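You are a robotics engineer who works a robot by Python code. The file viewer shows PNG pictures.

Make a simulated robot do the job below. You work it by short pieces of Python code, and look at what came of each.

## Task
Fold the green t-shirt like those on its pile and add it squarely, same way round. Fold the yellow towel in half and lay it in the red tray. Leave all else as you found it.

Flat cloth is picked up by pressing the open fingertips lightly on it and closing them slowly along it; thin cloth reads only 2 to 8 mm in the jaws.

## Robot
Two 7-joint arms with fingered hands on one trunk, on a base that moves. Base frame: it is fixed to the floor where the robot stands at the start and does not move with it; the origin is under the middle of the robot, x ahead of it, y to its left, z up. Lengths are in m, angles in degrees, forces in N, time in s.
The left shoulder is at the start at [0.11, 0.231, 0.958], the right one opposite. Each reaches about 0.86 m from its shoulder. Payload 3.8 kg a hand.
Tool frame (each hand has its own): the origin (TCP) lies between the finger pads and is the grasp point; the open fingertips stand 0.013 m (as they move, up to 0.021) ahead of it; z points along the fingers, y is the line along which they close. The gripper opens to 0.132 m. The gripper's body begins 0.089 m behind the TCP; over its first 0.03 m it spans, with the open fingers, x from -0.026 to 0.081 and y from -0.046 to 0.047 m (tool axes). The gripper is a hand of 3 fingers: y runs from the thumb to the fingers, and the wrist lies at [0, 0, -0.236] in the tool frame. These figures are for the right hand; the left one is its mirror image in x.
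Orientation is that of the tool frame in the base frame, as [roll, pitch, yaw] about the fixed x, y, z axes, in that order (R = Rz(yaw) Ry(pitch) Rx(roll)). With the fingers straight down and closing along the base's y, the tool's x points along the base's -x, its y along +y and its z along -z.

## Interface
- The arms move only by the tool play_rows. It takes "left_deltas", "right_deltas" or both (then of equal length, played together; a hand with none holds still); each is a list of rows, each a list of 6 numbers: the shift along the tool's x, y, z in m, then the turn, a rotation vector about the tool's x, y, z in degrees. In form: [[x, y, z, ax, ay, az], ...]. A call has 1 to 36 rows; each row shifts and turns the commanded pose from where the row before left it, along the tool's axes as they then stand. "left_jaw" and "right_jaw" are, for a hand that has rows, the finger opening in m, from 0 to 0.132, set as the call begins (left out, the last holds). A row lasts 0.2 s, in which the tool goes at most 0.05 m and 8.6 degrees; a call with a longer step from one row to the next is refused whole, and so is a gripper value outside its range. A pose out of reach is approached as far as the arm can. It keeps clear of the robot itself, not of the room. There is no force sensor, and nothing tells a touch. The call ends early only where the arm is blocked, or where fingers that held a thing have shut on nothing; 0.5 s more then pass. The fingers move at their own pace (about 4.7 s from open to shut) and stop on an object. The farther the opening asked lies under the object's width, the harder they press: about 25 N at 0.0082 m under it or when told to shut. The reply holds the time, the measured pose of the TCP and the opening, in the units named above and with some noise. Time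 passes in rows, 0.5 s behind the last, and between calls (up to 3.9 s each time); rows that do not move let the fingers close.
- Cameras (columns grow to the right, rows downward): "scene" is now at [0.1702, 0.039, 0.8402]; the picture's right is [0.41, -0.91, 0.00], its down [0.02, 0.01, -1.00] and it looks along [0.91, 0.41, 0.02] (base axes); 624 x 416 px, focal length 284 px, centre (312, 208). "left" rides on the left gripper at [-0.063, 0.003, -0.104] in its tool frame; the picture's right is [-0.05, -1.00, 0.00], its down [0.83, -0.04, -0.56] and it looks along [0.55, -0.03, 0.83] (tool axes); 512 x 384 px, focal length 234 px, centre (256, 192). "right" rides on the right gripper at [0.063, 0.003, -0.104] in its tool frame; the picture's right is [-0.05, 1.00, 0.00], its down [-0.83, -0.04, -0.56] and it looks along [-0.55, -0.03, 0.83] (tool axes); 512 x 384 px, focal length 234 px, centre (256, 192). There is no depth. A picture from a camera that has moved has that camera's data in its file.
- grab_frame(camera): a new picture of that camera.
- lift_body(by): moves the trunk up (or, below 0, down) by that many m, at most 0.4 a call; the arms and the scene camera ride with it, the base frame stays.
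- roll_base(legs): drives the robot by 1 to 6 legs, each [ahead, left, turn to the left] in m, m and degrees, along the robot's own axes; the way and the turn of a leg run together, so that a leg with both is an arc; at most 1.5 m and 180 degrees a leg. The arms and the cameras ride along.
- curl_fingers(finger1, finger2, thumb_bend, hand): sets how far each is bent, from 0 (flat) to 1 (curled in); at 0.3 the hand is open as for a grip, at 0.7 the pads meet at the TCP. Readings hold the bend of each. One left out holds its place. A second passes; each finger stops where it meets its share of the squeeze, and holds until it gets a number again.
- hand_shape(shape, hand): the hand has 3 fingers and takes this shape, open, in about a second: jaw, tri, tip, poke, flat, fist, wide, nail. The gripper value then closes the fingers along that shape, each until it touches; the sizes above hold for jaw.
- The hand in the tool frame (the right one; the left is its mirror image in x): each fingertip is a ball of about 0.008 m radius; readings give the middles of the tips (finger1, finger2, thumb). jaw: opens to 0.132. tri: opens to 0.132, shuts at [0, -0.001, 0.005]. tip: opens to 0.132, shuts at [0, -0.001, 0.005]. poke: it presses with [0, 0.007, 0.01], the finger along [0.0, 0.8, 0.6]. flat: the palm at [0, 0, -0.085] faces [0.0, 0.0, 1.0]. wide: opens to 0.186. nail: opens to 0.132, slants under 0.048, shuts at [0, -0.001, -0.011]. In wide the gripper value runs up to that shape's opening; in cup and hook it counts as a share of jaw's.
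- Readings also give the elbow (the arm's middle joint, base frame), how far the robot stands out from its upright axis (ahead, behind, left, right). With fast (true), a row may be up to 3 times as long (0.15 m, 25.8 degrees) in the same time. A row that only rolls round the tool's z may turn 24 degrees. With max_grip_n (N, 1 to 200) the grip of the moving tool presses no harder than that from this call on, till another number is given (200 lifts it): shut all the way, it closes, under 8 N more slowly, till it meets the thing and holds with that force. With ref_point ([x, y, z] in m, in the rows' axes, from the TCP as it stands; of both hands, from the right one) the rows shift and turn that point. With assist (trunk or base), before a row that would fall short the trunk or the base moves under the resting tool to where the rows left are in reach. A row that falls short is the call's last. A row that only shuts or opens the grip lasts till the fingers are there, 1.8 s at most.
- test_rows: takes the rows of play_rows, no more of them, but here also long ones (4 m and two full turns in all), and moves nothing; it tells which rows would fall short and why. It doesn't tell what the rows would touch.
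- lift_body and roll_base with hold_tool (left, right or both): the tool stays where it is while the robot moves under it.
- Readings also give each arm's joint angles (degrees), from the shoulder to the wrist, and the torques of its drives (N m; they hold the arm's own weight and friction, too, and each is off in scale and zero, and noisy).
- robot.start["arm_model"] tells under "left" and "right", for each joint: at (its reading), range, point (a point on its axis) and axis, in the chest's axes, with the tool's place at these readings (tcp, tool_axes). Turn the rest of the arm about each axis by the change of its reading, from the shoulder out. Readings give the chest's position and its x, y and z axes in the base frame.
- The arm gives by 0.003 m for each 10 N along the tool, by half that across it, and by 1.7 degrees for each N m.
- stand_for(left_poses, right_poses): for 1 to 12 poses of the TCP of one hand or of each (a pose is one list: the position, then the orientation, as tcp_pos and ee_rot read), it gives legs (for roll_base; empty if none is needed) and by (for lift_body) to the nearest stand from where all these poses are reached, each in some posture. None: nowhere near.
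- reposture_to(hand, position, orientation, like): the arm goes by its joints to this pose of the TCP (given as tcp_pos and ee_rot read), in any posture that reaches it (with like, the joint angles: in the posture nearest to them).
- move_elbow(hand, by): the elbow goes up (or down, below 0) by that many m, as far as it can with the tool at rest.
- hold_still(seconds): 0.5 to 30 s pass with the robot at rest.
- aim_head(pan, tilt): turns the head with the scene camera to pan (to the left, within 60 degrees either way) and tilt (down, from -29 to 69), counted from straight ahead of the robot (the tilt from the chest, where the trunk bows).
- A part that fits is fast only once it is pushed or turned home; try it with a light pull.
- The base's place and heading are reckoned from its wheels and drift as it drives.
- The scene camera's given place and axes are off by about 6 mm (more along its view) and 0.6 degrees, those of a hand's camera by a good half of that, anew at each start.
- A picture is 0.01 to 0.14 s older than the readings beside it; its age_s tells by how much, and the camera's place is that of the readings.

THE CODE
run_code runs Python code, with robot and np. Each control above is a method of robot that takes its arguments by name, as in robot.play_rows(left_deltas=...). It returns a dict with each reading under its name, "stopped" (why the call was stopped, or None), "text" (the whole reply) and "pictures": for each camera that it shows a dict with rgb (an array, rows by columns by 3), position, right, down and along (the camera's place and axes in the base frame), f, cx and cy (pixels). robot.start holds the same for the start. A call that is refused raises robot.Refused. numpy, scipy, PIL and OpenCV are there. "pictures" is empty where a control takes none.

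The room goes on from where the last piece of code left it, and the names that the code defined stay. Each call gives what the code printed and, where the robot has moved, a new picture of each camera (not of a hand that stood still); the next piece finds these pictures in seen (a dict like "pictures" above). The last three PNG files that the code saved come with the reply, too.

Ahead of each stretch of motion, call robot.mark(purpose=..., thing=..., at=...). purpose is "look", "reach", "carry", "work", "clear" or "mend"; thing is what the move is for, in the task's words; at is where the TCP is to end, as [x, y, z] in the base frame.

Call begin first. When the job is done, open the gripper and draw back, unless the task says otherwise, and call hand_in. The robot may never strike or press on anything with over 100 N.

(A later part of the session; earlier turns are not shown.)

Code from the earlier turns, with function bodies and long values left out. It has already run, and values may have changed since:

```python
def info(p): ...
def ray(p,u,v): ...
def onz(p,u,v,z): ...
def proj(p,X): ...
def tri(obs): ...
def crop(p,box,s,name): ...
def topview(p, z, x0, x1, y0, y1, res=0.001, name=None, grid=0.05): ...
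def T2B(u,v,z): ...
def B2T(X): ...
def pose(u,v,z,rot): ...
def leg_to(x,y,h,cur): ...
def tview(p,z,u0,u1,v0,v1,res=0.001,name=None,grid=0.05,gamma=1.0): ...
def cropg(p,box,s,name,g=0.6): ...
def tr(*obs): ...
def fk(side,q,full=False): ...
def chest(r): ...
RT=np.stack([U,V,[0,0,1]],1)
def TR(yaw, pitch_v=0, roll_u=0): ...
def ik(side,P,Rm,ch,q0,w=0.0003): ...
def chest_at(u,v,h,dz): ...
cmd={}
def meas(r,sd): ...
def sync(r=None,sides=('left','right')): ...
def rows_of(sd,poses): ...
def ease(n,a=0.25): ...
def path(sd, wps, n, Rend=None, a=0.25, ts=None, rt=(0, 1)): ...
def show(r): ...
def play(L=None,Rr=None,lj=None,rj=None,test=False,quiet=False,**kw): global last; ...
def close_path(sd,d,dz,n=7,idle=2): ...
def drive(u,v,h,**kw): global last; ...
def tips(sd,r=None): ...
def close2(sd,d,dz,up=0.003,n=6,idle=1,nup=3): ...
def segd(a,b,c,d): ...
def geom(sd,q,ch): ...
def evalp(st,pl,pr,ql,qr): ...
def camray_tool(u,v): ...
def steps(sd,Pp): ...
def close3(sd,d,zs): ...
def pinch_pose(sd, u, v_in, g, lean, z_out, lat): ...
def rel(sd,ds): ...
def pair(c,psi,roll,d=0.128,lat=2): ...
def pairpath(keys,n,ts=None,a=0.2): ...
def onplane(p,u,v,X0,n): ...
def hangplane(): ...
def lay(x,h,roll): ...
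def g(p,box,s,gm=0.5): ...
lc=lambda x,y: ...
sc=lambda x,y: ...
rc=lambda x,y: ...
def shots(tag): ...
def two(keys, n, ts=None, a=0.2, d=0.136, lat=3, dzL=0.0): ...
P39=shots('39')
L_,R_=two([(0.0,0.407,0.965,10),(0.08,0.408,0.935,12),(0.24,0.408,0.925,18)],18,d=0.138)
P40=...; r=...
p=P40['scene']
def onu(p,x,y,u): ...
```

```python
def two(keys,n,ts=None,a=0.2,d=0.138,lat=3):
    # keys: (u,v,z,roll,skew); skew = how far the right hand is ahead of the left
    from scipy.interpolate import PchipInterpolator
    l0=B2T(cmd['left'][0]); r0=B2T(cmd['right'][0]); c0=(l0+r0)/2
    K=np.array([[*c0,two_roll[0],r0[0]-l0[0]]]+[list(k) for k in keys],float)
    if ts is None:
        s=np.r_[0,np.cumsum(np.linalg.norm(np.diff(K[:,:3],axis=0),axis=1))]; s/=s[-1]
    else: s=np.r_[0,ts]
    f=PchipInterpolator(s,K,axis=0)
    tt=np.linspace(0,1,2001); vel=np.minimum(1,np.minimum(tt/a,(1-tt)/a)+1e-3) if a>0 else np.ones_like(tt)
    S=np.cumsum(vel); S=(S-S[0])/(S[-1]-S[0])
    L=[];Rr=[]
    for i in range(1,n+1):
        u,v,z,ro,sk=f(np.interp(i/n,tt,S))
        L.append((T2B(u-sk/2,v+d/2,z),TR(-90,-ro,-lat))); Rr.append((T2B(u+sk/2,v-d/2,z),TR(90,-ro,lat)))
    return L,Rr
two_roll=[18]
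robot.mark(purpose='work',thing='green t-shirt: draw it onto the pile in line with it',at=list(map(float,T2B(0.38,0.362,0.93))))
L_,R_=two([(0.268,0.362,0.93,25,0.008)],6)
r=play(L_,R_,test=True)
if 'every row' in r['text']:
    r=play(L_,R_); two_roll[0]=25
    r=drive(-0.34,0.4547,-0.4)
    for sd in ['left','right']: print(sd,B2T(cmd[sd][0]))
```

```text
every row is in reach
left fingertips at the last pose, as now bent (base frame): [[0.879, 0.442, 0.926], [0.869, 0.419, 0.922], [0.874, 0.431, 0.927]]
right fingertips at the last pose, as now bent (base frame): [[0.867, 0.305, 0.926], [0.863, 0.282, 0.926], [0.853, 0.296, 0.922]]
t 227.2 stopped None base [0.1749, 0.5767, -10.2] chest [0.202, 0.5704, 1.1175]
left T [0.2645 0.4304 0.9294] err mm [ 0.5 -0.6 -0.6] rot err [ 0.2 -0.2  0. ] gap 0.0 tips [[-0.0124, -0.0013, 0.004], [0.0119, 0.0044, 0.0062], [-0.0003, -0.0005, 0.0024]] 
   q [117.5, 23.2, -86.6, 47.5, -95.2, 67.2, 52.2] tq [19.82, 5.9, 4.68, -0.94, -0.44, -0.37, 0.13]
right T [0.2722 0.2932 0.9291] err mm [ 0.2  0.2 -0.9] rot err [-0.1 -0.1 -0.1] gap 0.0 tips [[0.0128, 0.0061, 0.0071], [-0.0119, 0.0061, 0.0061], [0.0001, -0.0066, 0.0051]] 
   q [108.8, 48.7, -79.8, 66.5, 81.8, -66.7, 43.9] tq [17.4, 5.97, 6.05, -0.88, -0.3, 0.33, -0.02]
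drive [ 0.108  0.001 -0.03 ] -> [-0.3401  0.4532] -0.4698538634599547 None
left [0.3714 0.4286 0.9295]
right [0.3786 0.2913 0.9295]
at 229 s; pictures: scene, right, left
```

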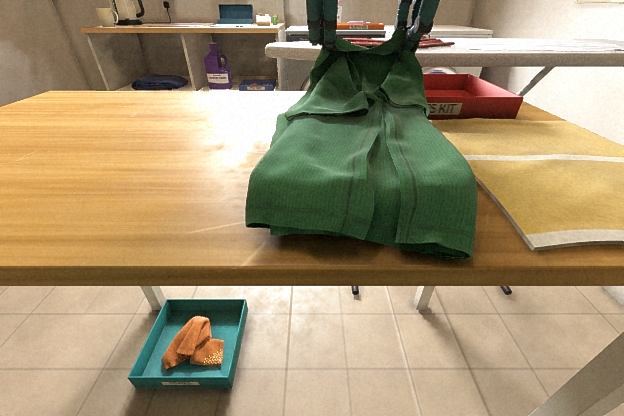

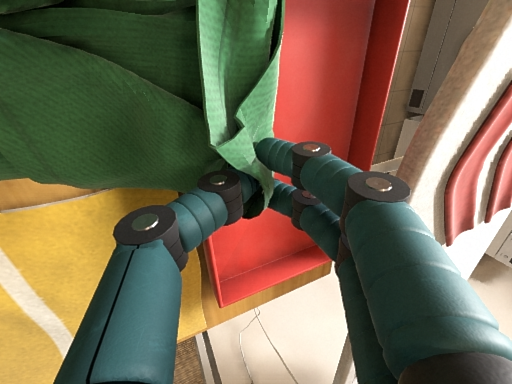

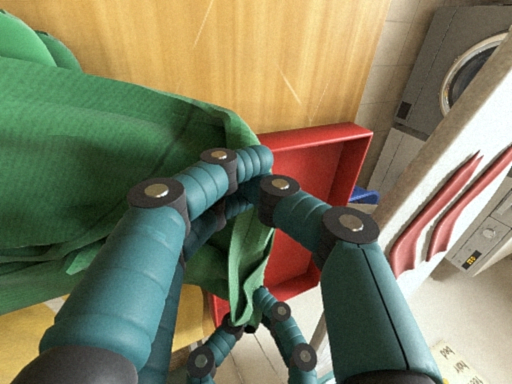

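```python
P41=shots('41'); p=P41['scene']
cropg(p,(220,20,520,290),4,'/tmp/a.png',0.5)
print(B2T(p['position']))
print('edge',B2T(onz(p,312,266,0.802)),'towel corner',B2T(onz(p,531,250,0.803)))
for k,(x,y) in {'hemL':(247,226),'hemR':(473,257),'hemLf':(366,239),'hemRf':(398,244)}.items():
    print(k,[B2T(onz(p,x,y,z)).round(3) for z in (0.805,0.82,0.835)])
for k,(x,y) in {'L1':(249,180),'R1':(474,172),'L2':(272,145),'R2':(447,140),'L3':(278,120),'R3':(428,118)}.items():
    print(k,[B2T(onz(p,x,y,z)).round(3) for z in (0.85,0.86)])
```

```text
[-0.1469  0.4518  0.9658]
edge [0.0084 0.4509 0.802 ] towel corner [0.0242 0.2703 0.803 ]
hemL [array([0.055, 0.509, 0.805]), array([0.036, 0.504, 0.82 ]), array([0.017, 0.499, 0.835])]
hemR [array([0.014, 0.323, 0.805]), array([-0.001,  0.335,  0.82 ]), array([-0.016,  0.347,  0.835])]
hemLf [array([0.036, 0.405, 0.805]), array([0.019, 0.409, 0.82 ]), array([0.002, 0.413, 0.835])]
hemRf [array([0.03 , 0.379, 0.805]), array([0.013, 0.386, 0.82 ]), array([-0.003,  0.393,  0.835])]
L1 [array([0.059, 0.503, 0.85 ]), array([0.041, 0.498, 0.86 ])]
R1 [array([0.072, 0.31 , 0.85 ]), array([0.053, 0.322, 0.86 ])]
L2 [array([0.133, 0.492, 0.85 ]), array([0.109, 0.488, 0.86 ])]
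R2 [array([0.146, 0.305, 0.85 ]), array([0.12 , 0.317, 0.86 ])]
L3 [array([0.214, 0.493, 0.85 ]), array([0.183, 0.489, 0.86 ])]
R3 [array([0.221, 0.299, 0.85 ]), array([0.189, 0.313, 0.86 ])]
at 229 s; pictures: a.png
```

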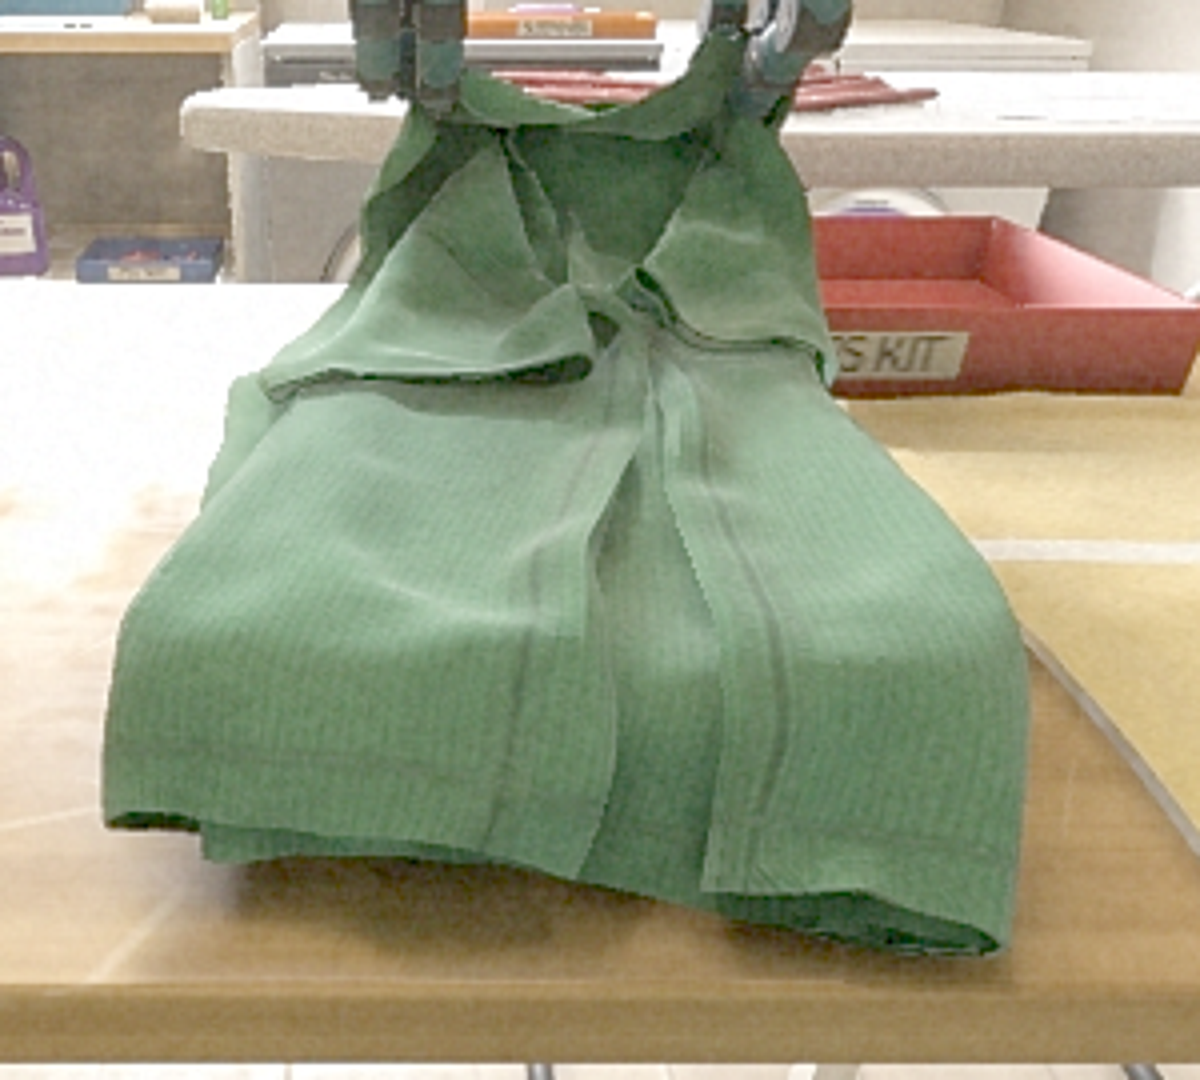

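```python
robot.mark(purpose='work',thing='green t-shirt: draw its hem up to the front edge of the pile',at=list(map(float,T2B(0.413,0.395,0.935))))
L_,R_=two([(0.413,0.395,0.935,38,0.02)],7)
r=play(L_,R_,test=True)
if 'every row' in r['text']:
    r=play(L_,R_); two_roll[0]=38
    P42=shots('42'); p=P42['scene']
    cropg(p,(220,20,520,290),4,'/tmp/a.png',0.5)
```

```text
every row is in reach
left fingertips at the last pose, as now bent (base frame): [[1.022, 0.451, 0.932], [1.012, 0.428, 0.927], [1.017, 0.44, 0.932]]
right fingertips at the last pose, as now bent (base frame): [[1.022, 0.312, 0.933], [1.018, 0.288, 0.933], [1.009, 0.302, 0.926]]
t 230.9 stopped None base [0.2811, 0.5567, -10.3] chest [0.3075, 0.5517, 1.1175]
left T [0.4033 0.4636 0.9346] err mm [ 0.3 -0.4 -0.4] rot err [-0.   0.1 -0.1] gap 0.0 tips [[-0.0124, -0.0013, 0.004], [0.0119, 0.0044, 0.0062], [-0.0003, -0.0005, 0.0024]] 
   q [116.4, 31.7, -91.2, 61.0, -108.2, 57.0, 63.8] tq [19.27, 5.44, 5.47, -1.69, -0.59, -0.39, 0.07]
right T [0.4235 0.3262 0.9347] err mm [ 0.5  0.2 -0.3] rot err [-0.1 -0.2  0.1] gap 0.0 tips [[0.0128, 0.0061, 0.0071], [-0.0119, 0.0061, 0.0061], [0.0001, -0.0066, 0.0051]] 
   q [108.3, 44.2, -81.1, 65.2, 68.6, -56.8, 52.1] tq [17.41, 5.96, 5.9, -1.18, -0.26, 0.4, -0.15]
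at 231 s; pictures: scene, right, left, a.png
```

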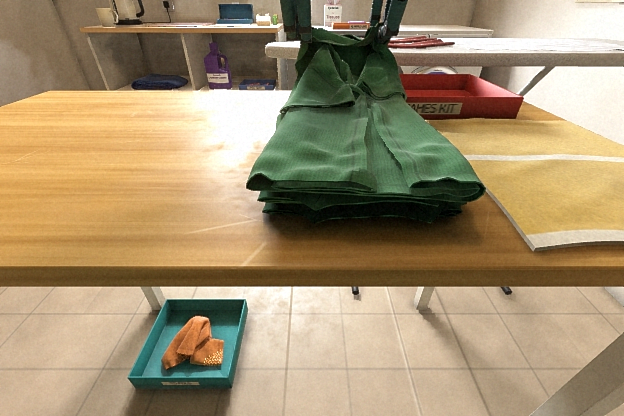

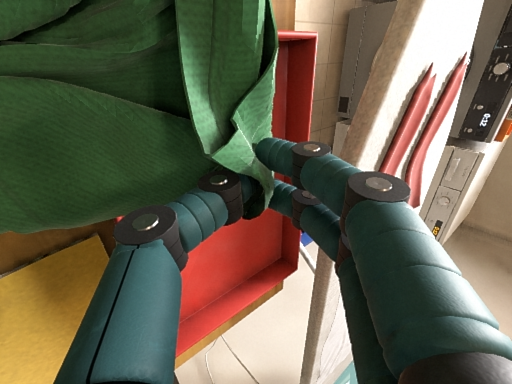

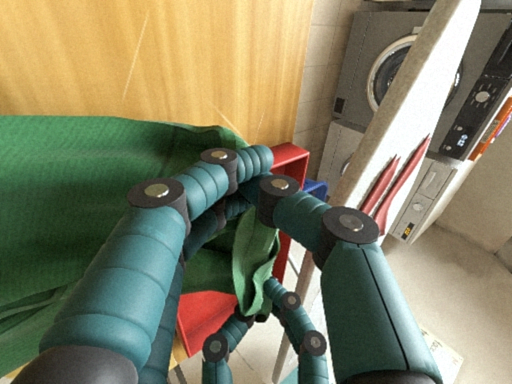

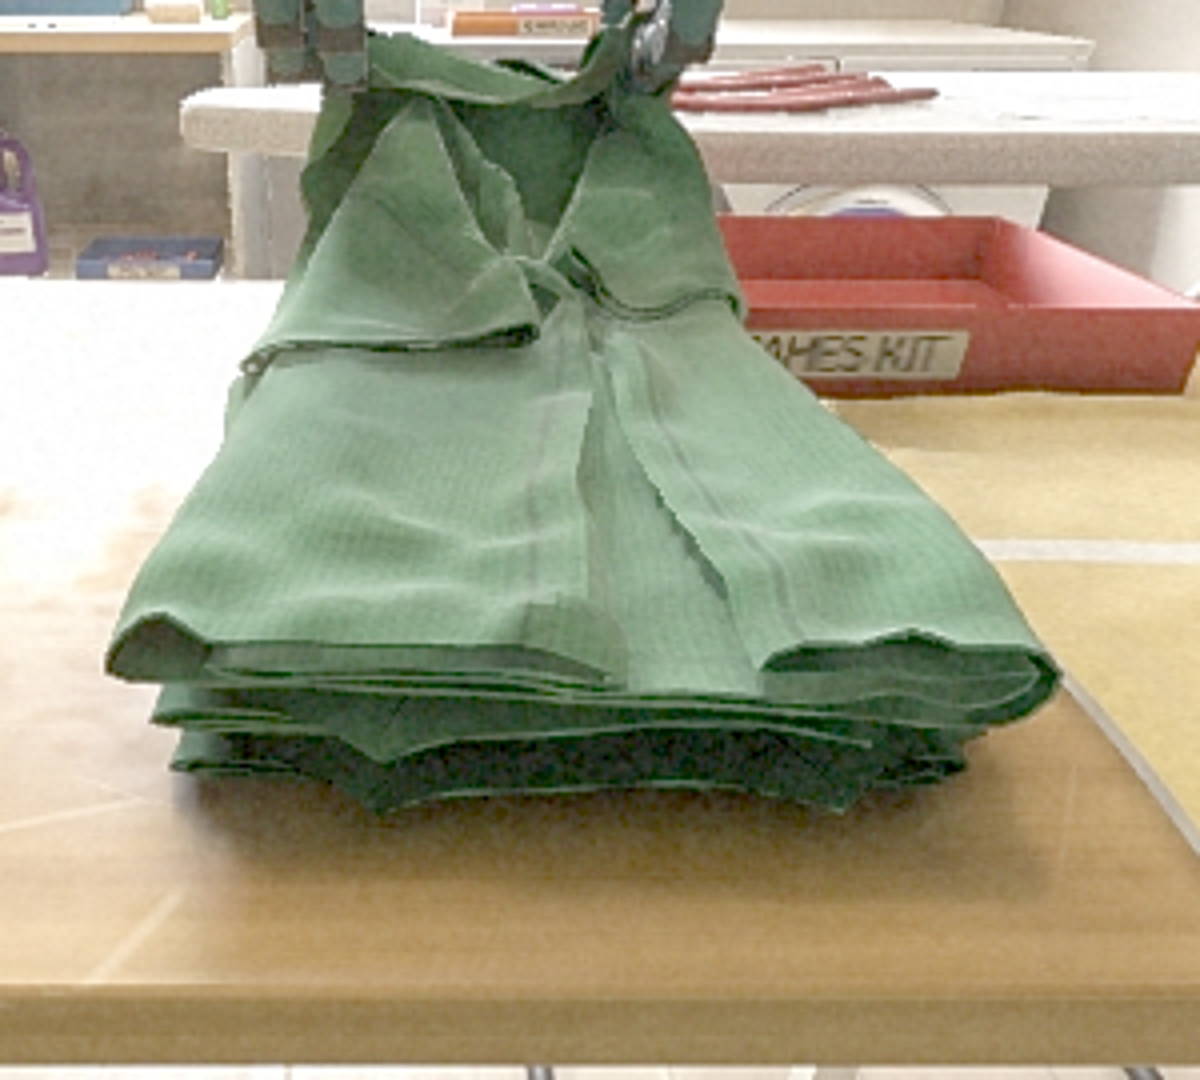

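```python
p=P42['scene']
for k,(x,y) in {'hemL':(247,189),'hemLb':(272,190),'hemmid':(385,193),'hemRb':(455,201),'hemR':(484,192)}.items():
    print(k,[B2T(onz(p,x,y,z)).round(3) for z in (0.845,0.85,0.855)])
for k,(x,y) in {'pile tipL low':(316,223),'pile tipR low':(431,222),'pile shL low':(263,212),'pile shR low':(461,212)}.items():
    print(k,[B2T(onz(p,x,y,z)).round(3) for z in (0.805,0.812)])
for k,(x,y) in {'pile tipL top':(317,210),'pile tipR top':(437,206),'pile shL top':(258,200)}.items():
    print(k,[B2T(onz(p,x,y,z)).round(3) for z in (0.83,0.836)])
for k,(x,y) in {'L1':(262,153),'R1':(455,148),'L2':(275,130),'R2':(430,122),'Lcuff':(282,110),'Lcuff2':(354,104),'Rcuff':(405,97)}.items():
    print(k,[B2T(onz(p,x,y,z)).round(3) for z in (0.85,0.86,0.87)])
tview(p,0.85,0.0,0.36,0.25,0.56,res=0.0005,name='/tmp/a.png',gamma=0.55)
```

```text
hemL [array([0.053, 0.504, 0.845]), array([0.045, 0.502, 0.85 ]), array([0.037, 0.499, 0.855])]
hemLb [array([0.052, 0.483, 0.845]), array([0.043, 0.482, 0.85 ]), array([0.035, 0.481, 0.855])]
hemmid [array([0.047, 0.392, 0.845]), array([0.039, 0.395, 0.85 ]), array([0.031, 0.397, 0.855])]
hemRb [array([0.035, 0.341, 0.845]), array([0.027, 0.346, 0.85 ]), array([0.02 , 0.35 , 0.855])]
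hemR [array([0.048, 0.312, 0.845]), array([0.04 , 0.318, 0.85 ]), array([0.032, 0.324, 0.855])]
pile tipL low [array([0.059, 0.447, 0.805]), array([0.05 , 0.447, 0.812])]
pile tipR low [array([0.06 , 0.341, 0.805]), array([0.051, 0.346, 0.812])]
pile shL low [array([0.077, 0.498, 0.805]), array([0.067, 0.496, 0.812])]
pile shR low [array([0.075, 0.307, 0.805]), array([0.066, 0.313, 0.812])]
pile tipL top [array([0.044, 0.447, 0.83 ]), array([0.036, 0.447, 0.836])]
pile tipR top [array([0.05 , 0.346, 0.83 ]), array([0.041, 0.35 , 0.836])]
pile shL top [array([0.06 , 0.497, 0.83 ]), array([0.051, 0.495, 0.836])]
L1 [array([0.113, 0.499, 0.85 ]), array([0.091, 0.495, 0.86 ]), array([0.068, 0.491, 0.87 ])]
R1 [array([0.124, 0.305, 0.85 ]), array([0.101, 0.318, 0.86 ]), array([0.077, 0.331, 0.87 ])]
L2 [array([0.177, 0.493, 0.85 ]), array([0.149, 0.489, 0.86 ]), array([0.121, 0.486, 0.87 ])]
R2 [array([0.205, 0.303, 0.85 ]), array([0.175, 0.315, 0.86 ]), array([0.144, 0.328, 0.87 ])]
Lcuff [array([0.257, 0.491, 0.85 ]), array([0.222, 0.488, 0.86 ]), array([0.187, 0.484, 0.87 ])]
Lcuff2 [array([0.287, 0.387, 0.85 ]), array([0.25 , 0.393, 0.86 ]), array([0.212, 0.398, 0.87 ])]
Rcuff [array([0.327, 0.3  , 0.85 ]), array([0.287, 0.313, 0.86 ]), array([0.246, 0.326, 0.87 ])]
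at 231 s; pictures: a.png
```

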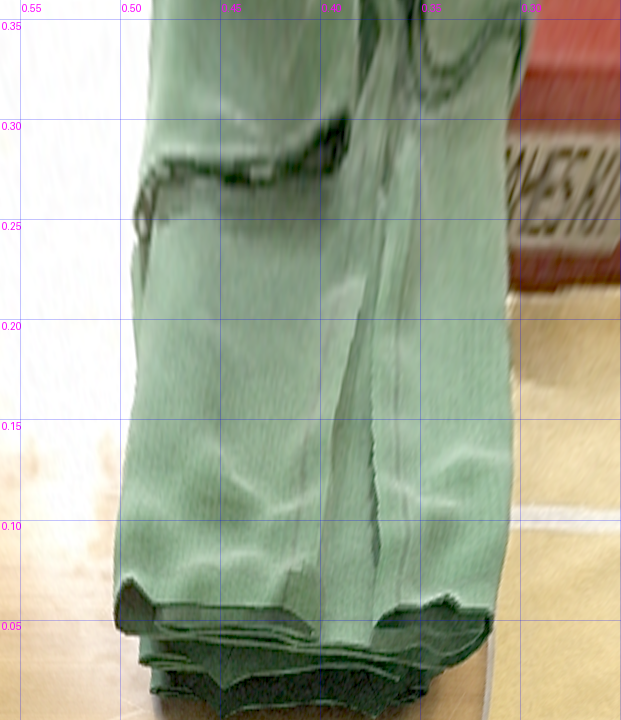

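```python
robot.mark(purpose='work',thing='green t-shirt: draw its hem level with the shoulders of the pile',at=list(map(float,T2B(0.423,0.40,0.945))))
L_,R_=two([(0.423,0.401,0.945,40,0.026)],4)
r=play(L_,R_,test=True)
if 'every row' in r['text']:
    r=play(L_,R_); two_roll[0]=40
    P43=shots('43'); p=P43['scene']
    cropg(p,(220,20,520,290),4,'/tmp/a.png',0.5)
    tview(p,0.847,0.0,0.36,0.25,0.56,res=0.0005,name='/tmp/b.png',gamma=0.55)
```

```text
every row is in reach
left fingertips at the last pose, as now bent (base frame): [[1.03, 0.456, 0.942], [1.021, 0.433, 0.937], [1.025, 0.445, 0.942]]
right fingertips at the last pose, as now bent (base frame): [[1.036, 0.316, 0.944], [1.032, 0.292, 0.943], [1.023, 0.306, 0.936]]
t 232.4 stopped None base [0.2811, 0.5567, -10.3] chest [0.3076, 0.5518, 1.1175]
left T [0.41   0.4696 0.9447] err mm [ 0.  -0.4 -0.3] rot err [-0.   0.  -0.1] gap 0.0 tips [[-0.0124, -0.0013, 0.004], [0.0119, 0.0044, 0.0062], [-0.0003, -0.0005, 0.0024]] 
   q [116.8, 32.8, -91.4, 61.8, -109.9, 56.1, 64.6] tq [20.14, 5.66, 5.12, -1.24, -0.64, -0.36, 0.11]
right T [0.4362 0.3326 0.9439] err mm [ 0.2  0.6 -1.1] rot err [-0.1  0.1  0.1] gap 0.0 tips [[0.0128, 0.0061, 0.0071], [-0.0119, 0.0061, 0.0061], [0.0001, -0.0066, 0.0051]] 
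   q [108.9, 42.2, -80.7, 61.9, 67.8, -55.8, 51.2] tq [18.41, 6.54, 5.47, -0.7, -0.42, 0.49, -0.02]
at 233 s; pictures: scene, right, left, a.png, b.png
```

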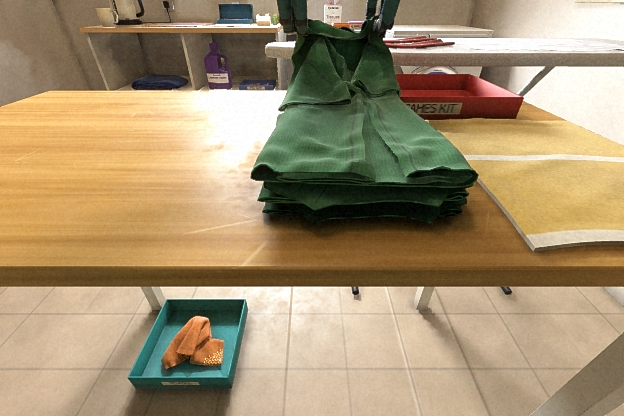

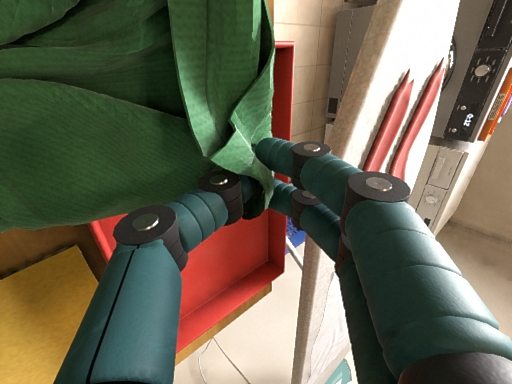

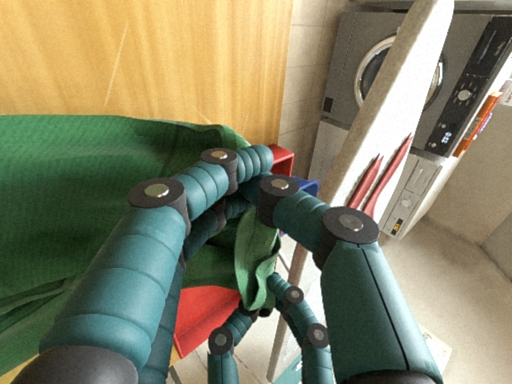

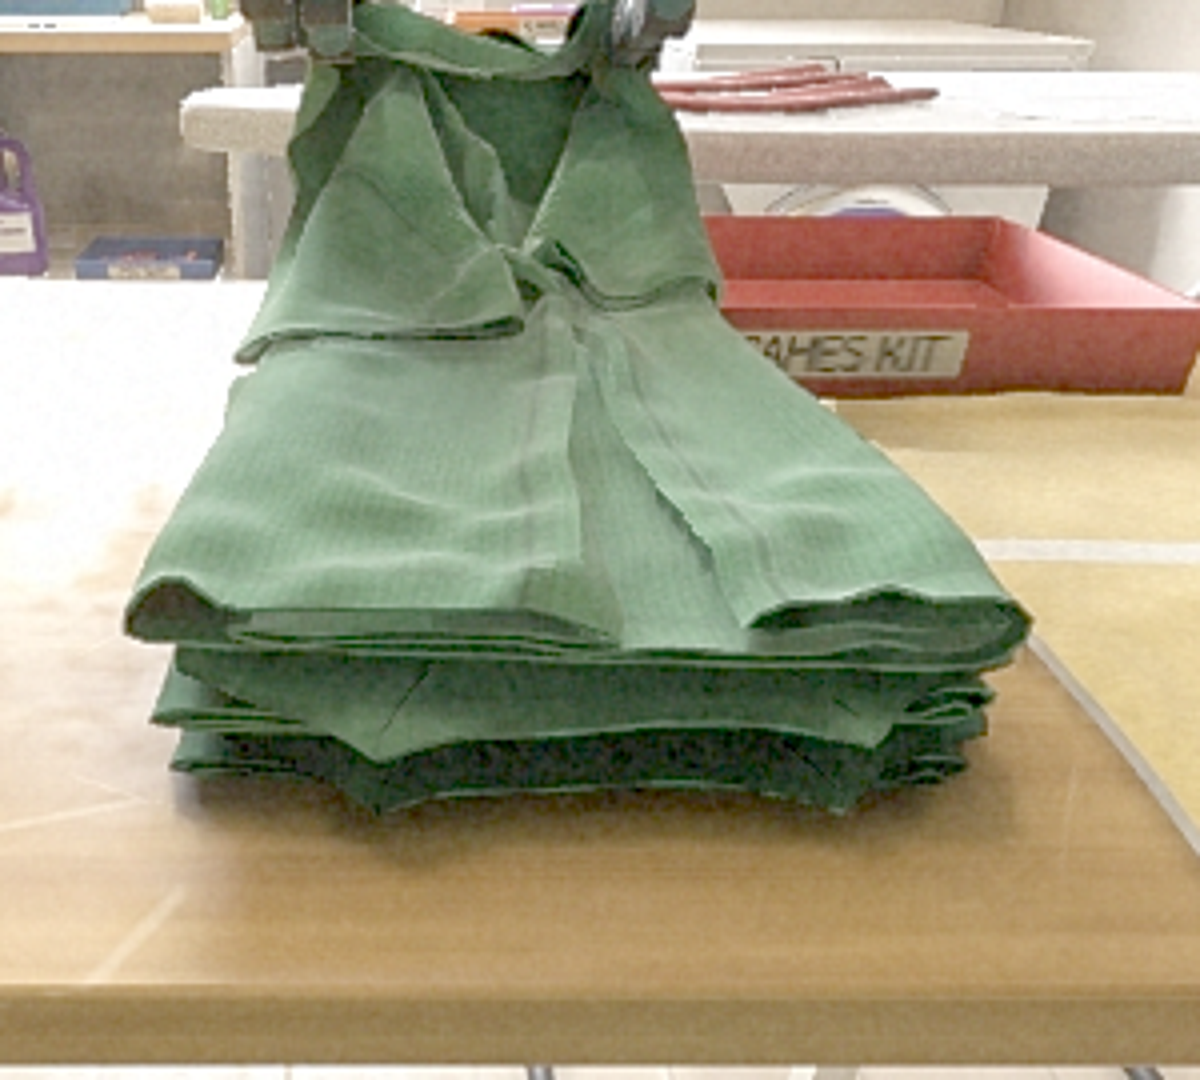

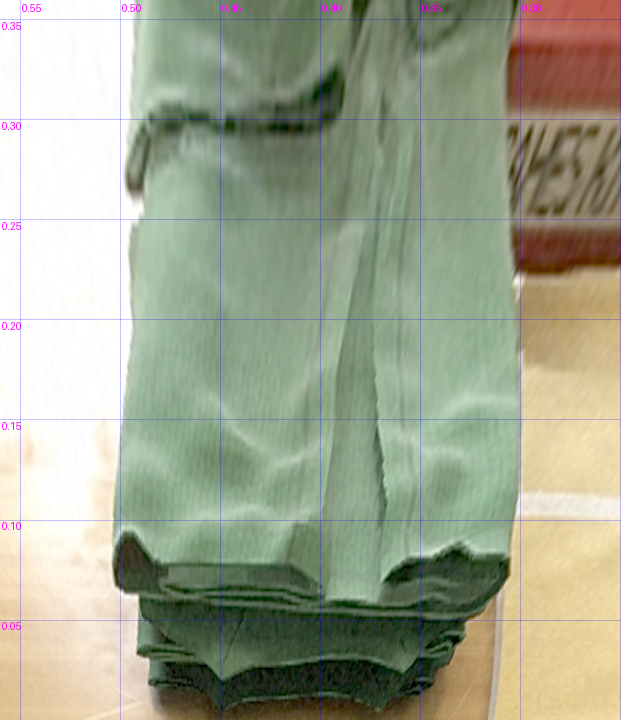

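```python
robot.mark(purpose='work',thing='green t-shirt: fold the collar half over the hem half',at=list(map(float,T2B(0.135,0.405,0.925))))
L_,R_=two([(0.37,0.402,0.988,34,0.02),(0.28,0.404,1.012,28,0.012),(0.19,0.405,0.98,25,0.006),(0.135,0.405,0.925,25,0.004)],18)
r=play(L_,R_,test=True)
if 'every row' in r['text']:
    r=play(L_,R_); two_roll[0]=25
    P44=shots('44'); p=P44['scene']
    cropg(p,(220,0,520,270),4,'/tmp/a.png',0.5)
```

```text
every row is in reach
left fingertips at the last pose, as now bent (base frame): [[0.757, 0.507, 0.922], [0.747, 0.485, 0.918], [0.752, 0.496, 0.922]]
right fingertips at the last pose, as now bent (base frame): [[0.742, 0.371, 0.921], [0.738, 0.347, 0.921], [0.727, 0.361, 0.917]]
t 236.8 stopped None base [0.2811, 0.5567, -10.3] chest [0.3081, 0.5515, 1.1167]
left T [0.1336 0.4743 0.9247] err mm [ 0.6  0.3 -0.3] rot err [ 0.  -0.2  0.1] gap 0.0 tips [[-0.0124, -0.0013, 0.004], [0.0122, 0.0057, 0.005], [-0.0003, -0.0005, 0.0024]] 
   q [122.7, 48.7, -91.0, 120.6, -106.4, 74.5, 102.7] tq [14.67, 3.99, 6.14, -0.95, -0.36, -0.02, 0.01]
right T [0.1375 0.3361 0.9243] err mm [ 0.5  0.1 -0.7] rot err [0.1 0.  0.2] gap 0.0 tips [[0.0128, 0.0061, 0.0071], [-0.0119, 0.0061, 0.0061], [0.0001, -0.0066, 0.0051]] 
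   q [110.2, 65.2, -80.9, 128.5, 70.5, -77.3, 90.7] tq [12.0, 4.72, 6.02, -1.08, -0.21, 0.04, -0.15]
at 237 s; pictures: scene, right, left, a.png
```

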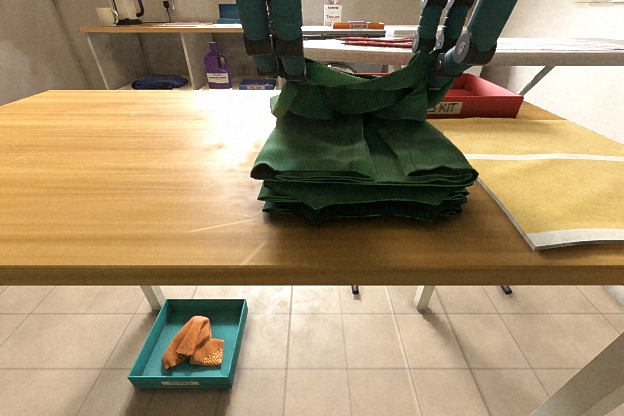

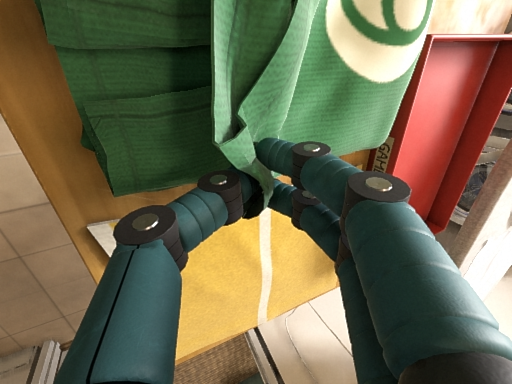

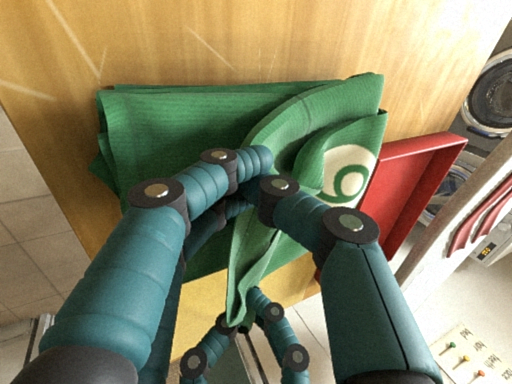

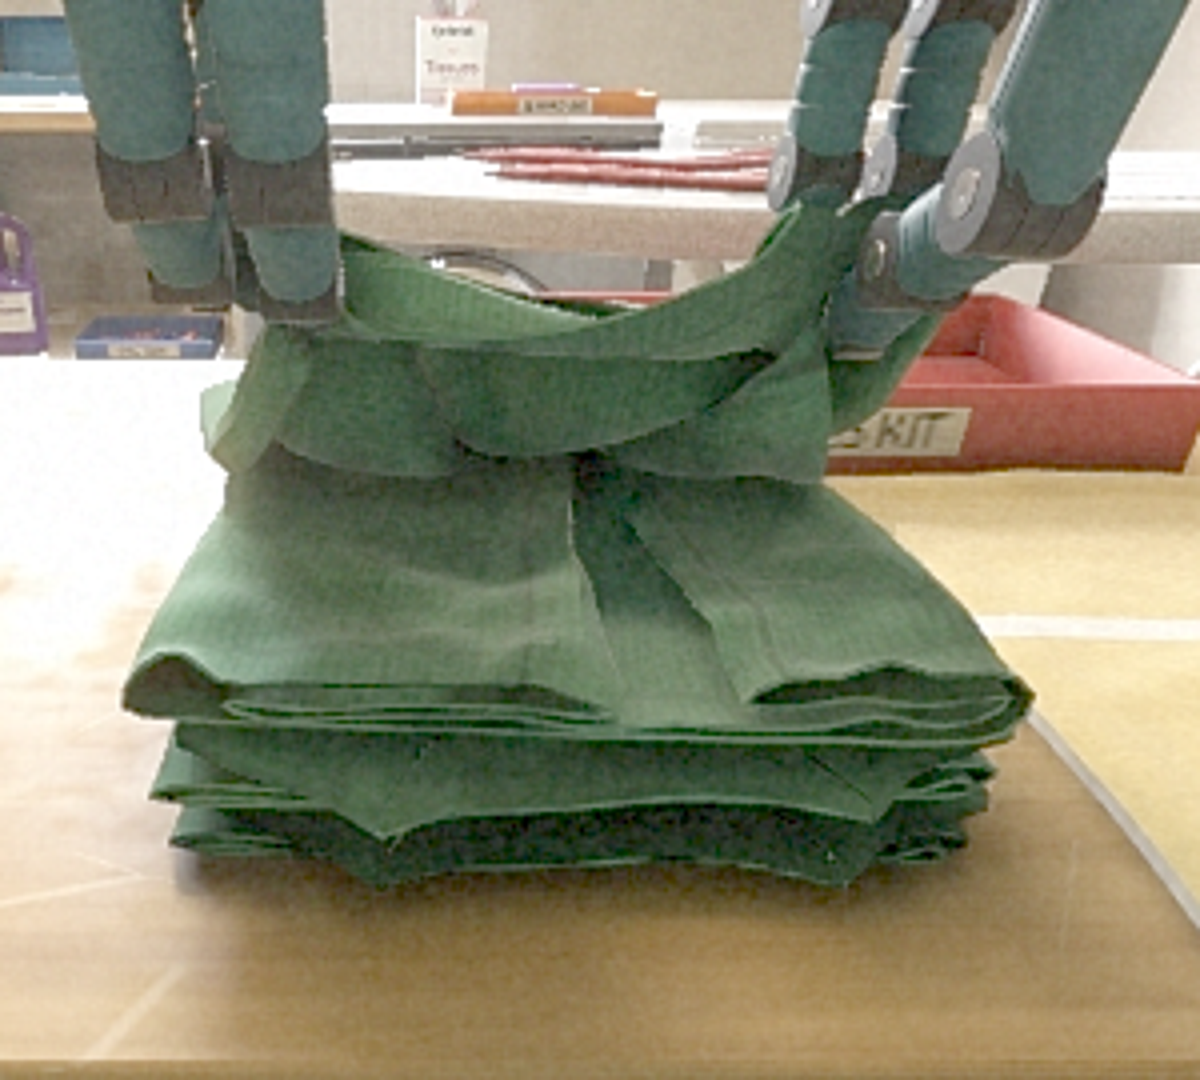

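```python
tview(P44['left'],0.865,0.0,0.40,0.25,0.56,res=0.0005,name='/tmp/c.png',gamma=0.8)
tview(P44['right'],0.865,0.0,0.40,0.22,0.52,res=0.0005,name='/tmp/b.png',gamma=0.8)
cropg(P44['left'],(200,40,430,260),4,'/tmp/a.png',0.8)
```

```text
at 237 s; pictures: c.png, b.png, a.png
```

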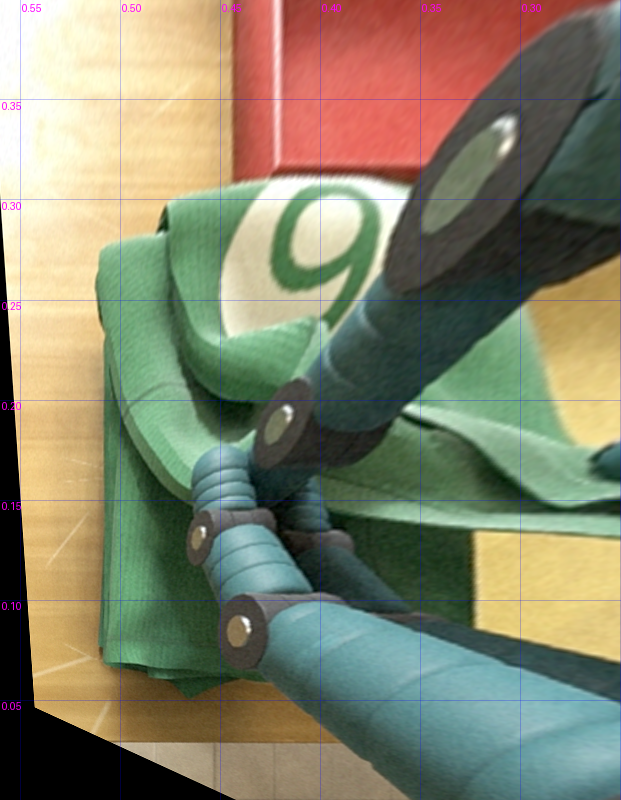

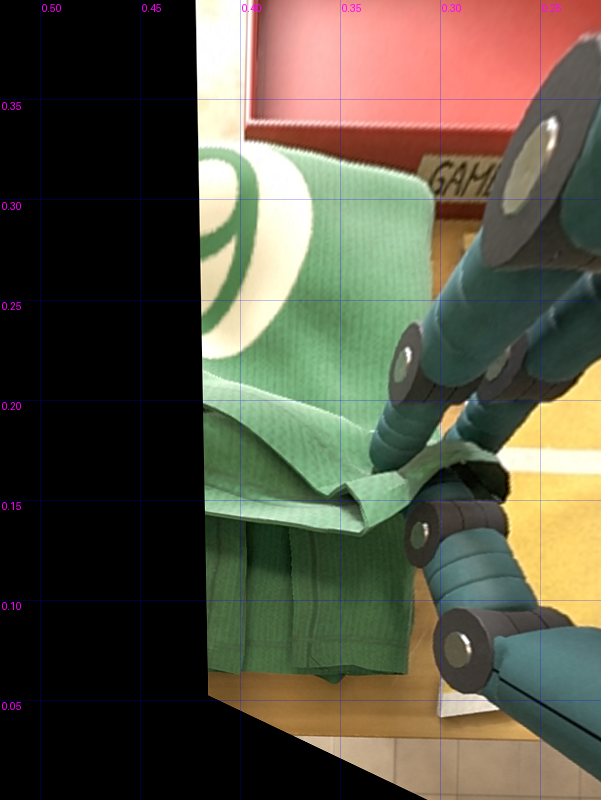

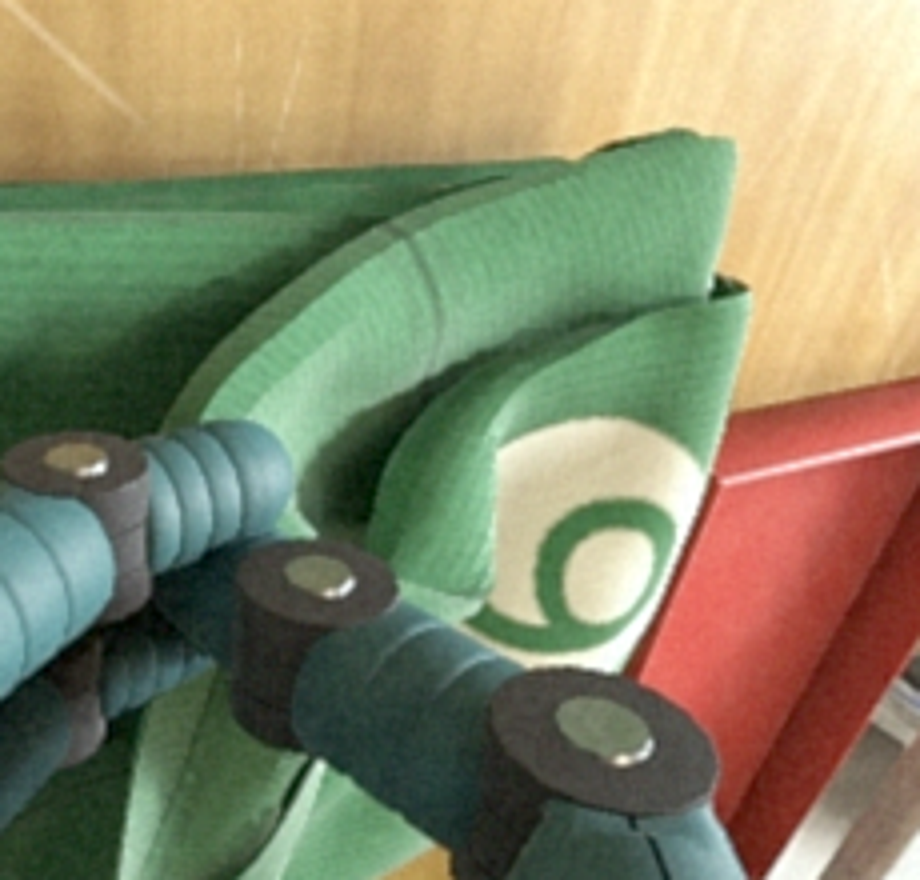

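```python
robot.mark(purpose='work',thing='green t-shirt: lay the shoulders on the hem',at=list(map(float,T2B(0.084,0.407,0.885))))
L_,R_=two([(0.105,0.406,0.908,25,0.012),(0.084,0.407,0.886,25,0.018)],7)
r=play(L_,R_)
P45=shots('45'); p=P45['scene']
cropg(p,(220,0,520,270),4,'/tmp/a.png',0.5)
tview(P45['left'],0.865,0.0,0.40,0.25,0.56,res=0.0005,name='/tmp/c.png',gamma=0.8)
tview(P45['right'],0.865,0.0,0.40,0.22,0.52,res=0.0005,name='/tmp/b.png',gamma=0.8)
```

```text
t 238.5 stopped None base [0.2811, 0.5567, -10.3] chest [0.3081, 0.5516, 1.117]
left T [0.0755 0.4756 0.8854] err mm [ 0.5 -0.4 -0.6] rot err [ 0.  -0.1  0.1] gap 0.0 tips [[-0.0124, -0.0013, 0.004], [0.0122, 0.0057, 0.005], [-0.0003, -0.0005, 0.0024]] 
   q [119.1, 45.4, -92.8, 130.7, -114.1, 78.2, 116.0] tq [13.54, 3.31, 5.58, 0.0, -0.37, 0.13, 0.07]
right T [0.0936 0.3385 0.8858] err mm [ 0.6  0.5 -0.2] rot err [-0.  -0.1  0.1] gap 0.0 tips [[0.0128, 0.0061, 0.0071], [-0.0119, 0.0061, 0.0061], [0.0001, -0.0066, 0.0051]] 
   q [106.6, 63.6, -84.3, 136.8, 62.4, -78.8, 100.8] tq [10.51, 3.85, 5.28, 0.07, -0.25, -0.06, -0.09]
at 239 s; pictures: scene, right, left, a.png, c.png, b.png
```

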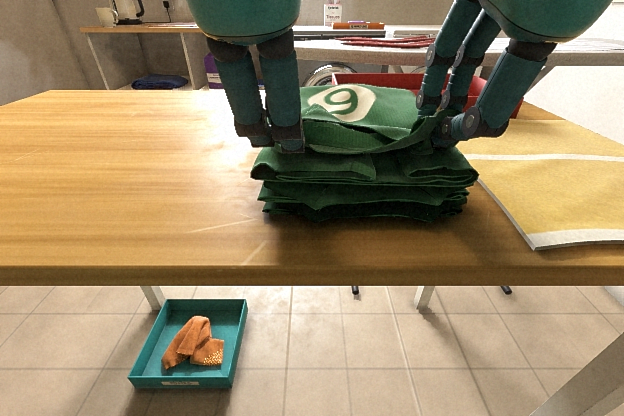

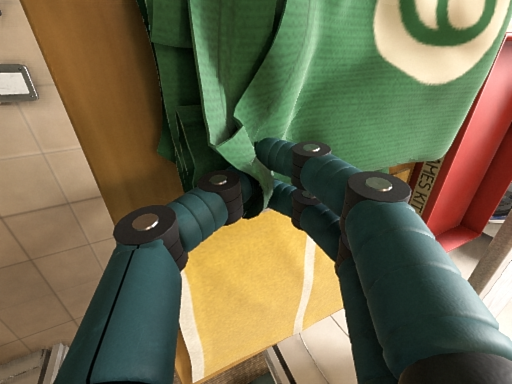

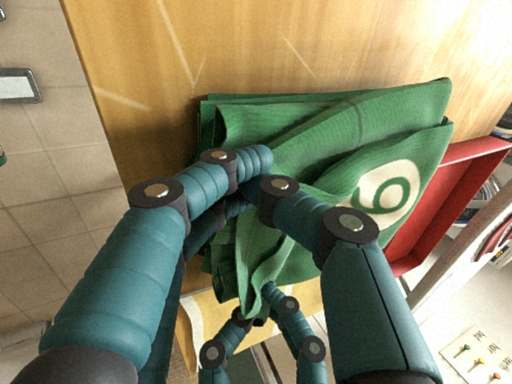

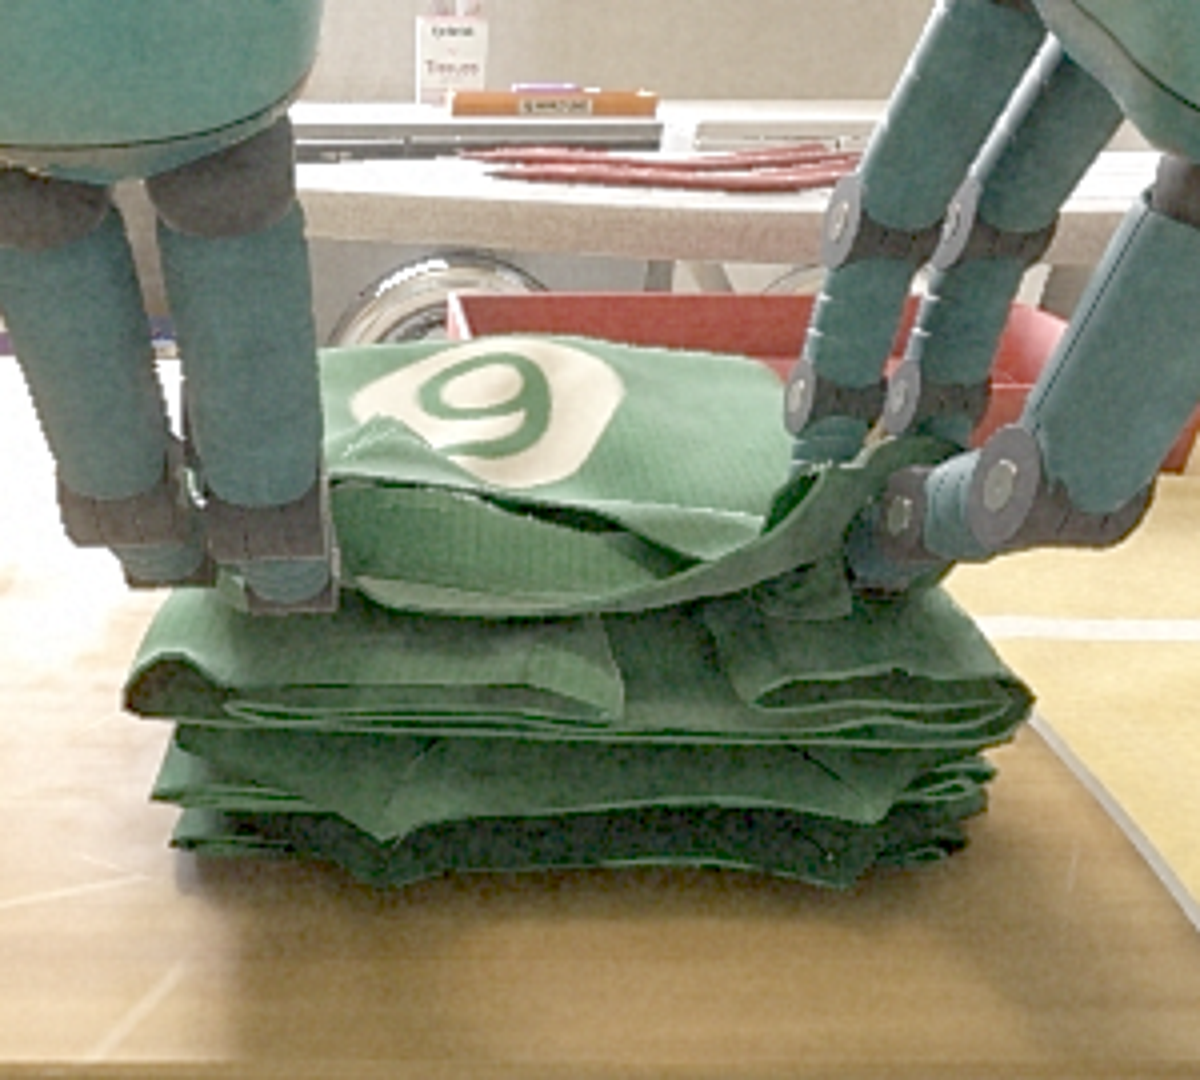

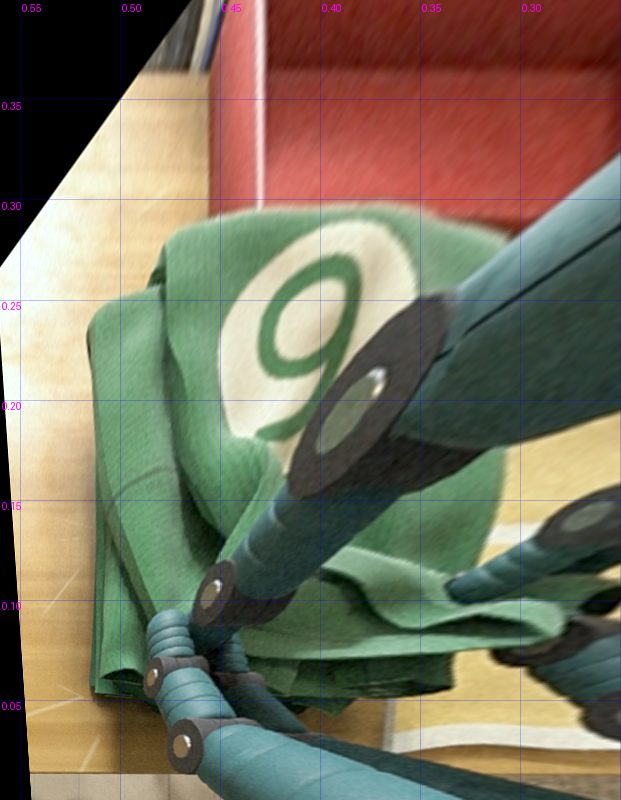

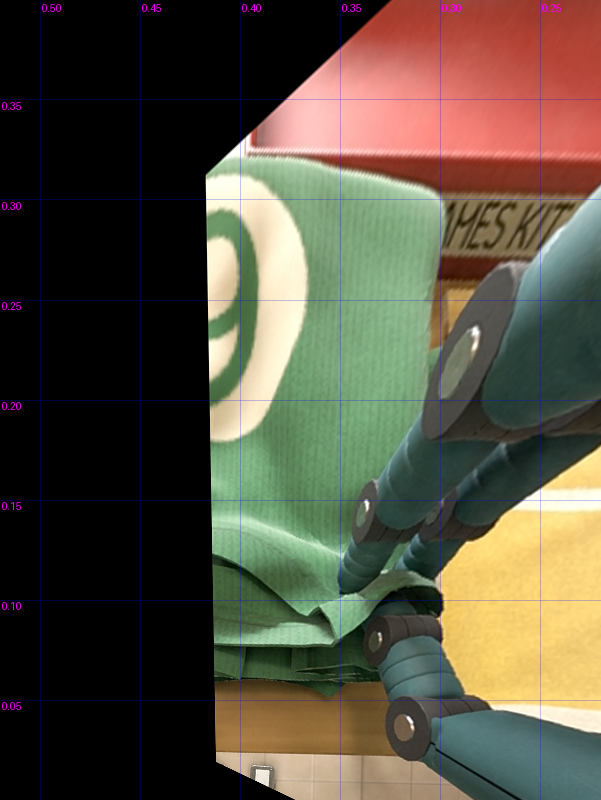

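```python
L_,R_=two([(0.072,0.4065,0.879,25,0.02)],3)
r=play(L_,R_)
robot.mark(purpose='clear',thing='green t-shirt: let go of the shoulders',at=list(map(float,T2B(0.02,0.4065,0.885))))
L_=rel('left',[(0,0,0)]*9); R_=rel('right',[(0,0,0)]*9)
r=play(L_,R_,lj=0.04,rj=0.04)
print(tips('left'),tips('right'))
P46=shots('46'); p=P46['scene']
cropg(p,(220,0,520,270),4,'/tmp/a.png',0.5)
```

```text
t 243.8 stopped None base [0.2811, 0.5567, -10.3] chest [0.3074, 0.5517, 1.1184]
left T [0.0623 0.4754 0.8791] err mm [ 0.3 -0.1  0.1] rot err [ 0.  -0.1  0.1] gap 0.0 tips [[-0.0124, -0.0013, 0.004], [0.0122, 0.0057, 0.005], [-0.0003, -0.0005, 0.0024]] 
   q [118.7, 44.2, -93.8, 132.4, -115.5, 78.7, 119.0] tq [14.17, 3.86, 5.51, 0.07, -0.27, 0.13, 0.01]
right T [0.0829 0.3373 0.8782] err mm [ 0.9 -0.2 -0.8] rot err [-0.  -0.1  0.1] gap 0.0 tips [[0.0128, 0.0061, 0.0071], [-0.0119, 0.0061, 0.0061], [0.0001, -0.0066, 0.0051]] 
   q [105.2, 63.1, -85.0, 138.5, 60.3, -79.4, 102.9] tq [10.0, 3.72, 5.04, 0.61, -0.23, -0.04, -0.04]
t 246.4 stopped None base [0.2811, 0.5567, -10.3] chest [0.3073, 0.5517, 1.1184]
left T [0.0622 0.4754 0.879 ] err mm [ 0.2 -0.1  0. ] rot err [ 0.  -0.1  0.1] gap 0.0407 tips [[-0.0122, 0.0267, 0.0049], [0.0117, 0.0271, 0.0045], [-0.0001, -0.0295, 0.0039]] 
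   q [118.7, 44.1, -93.8, 132.4, -115.5, 78.7, 119.1] tq [13.81, 3.53, 5.26, -0.08, -0.4, 0.22, 0.09]
right T [0.0827 0.3374 0.8782] err mm [ 0.7 -0.1 -0.8] rot err [-0.   0.   0.1] gap 0.0407 tips [[0.0123, 0.0278, 0.0046], [-0.0119, 0.0283, 0.005], [0.0, -0.0282, 0.0042]] 
   q [105.2, 63.1, -85.0, 138.5, 60.3, -79.4, 102.8] tq [10.86, 4.21, 5.19, 0.03, -0.32, -0.04, -0.08]
[[0.0404 0.4873 0.8627]
 [0.0394 0.4635 0.864 ]
 [0.0906 0.4754 0.888 ]] [[0.1096 0.3499 0.8864]
 [0.1108 0.3258 0.8851]
 [0.0589 0.3376 0.8625]]
at 246 s; pictures: scene, right, left, a.png
```

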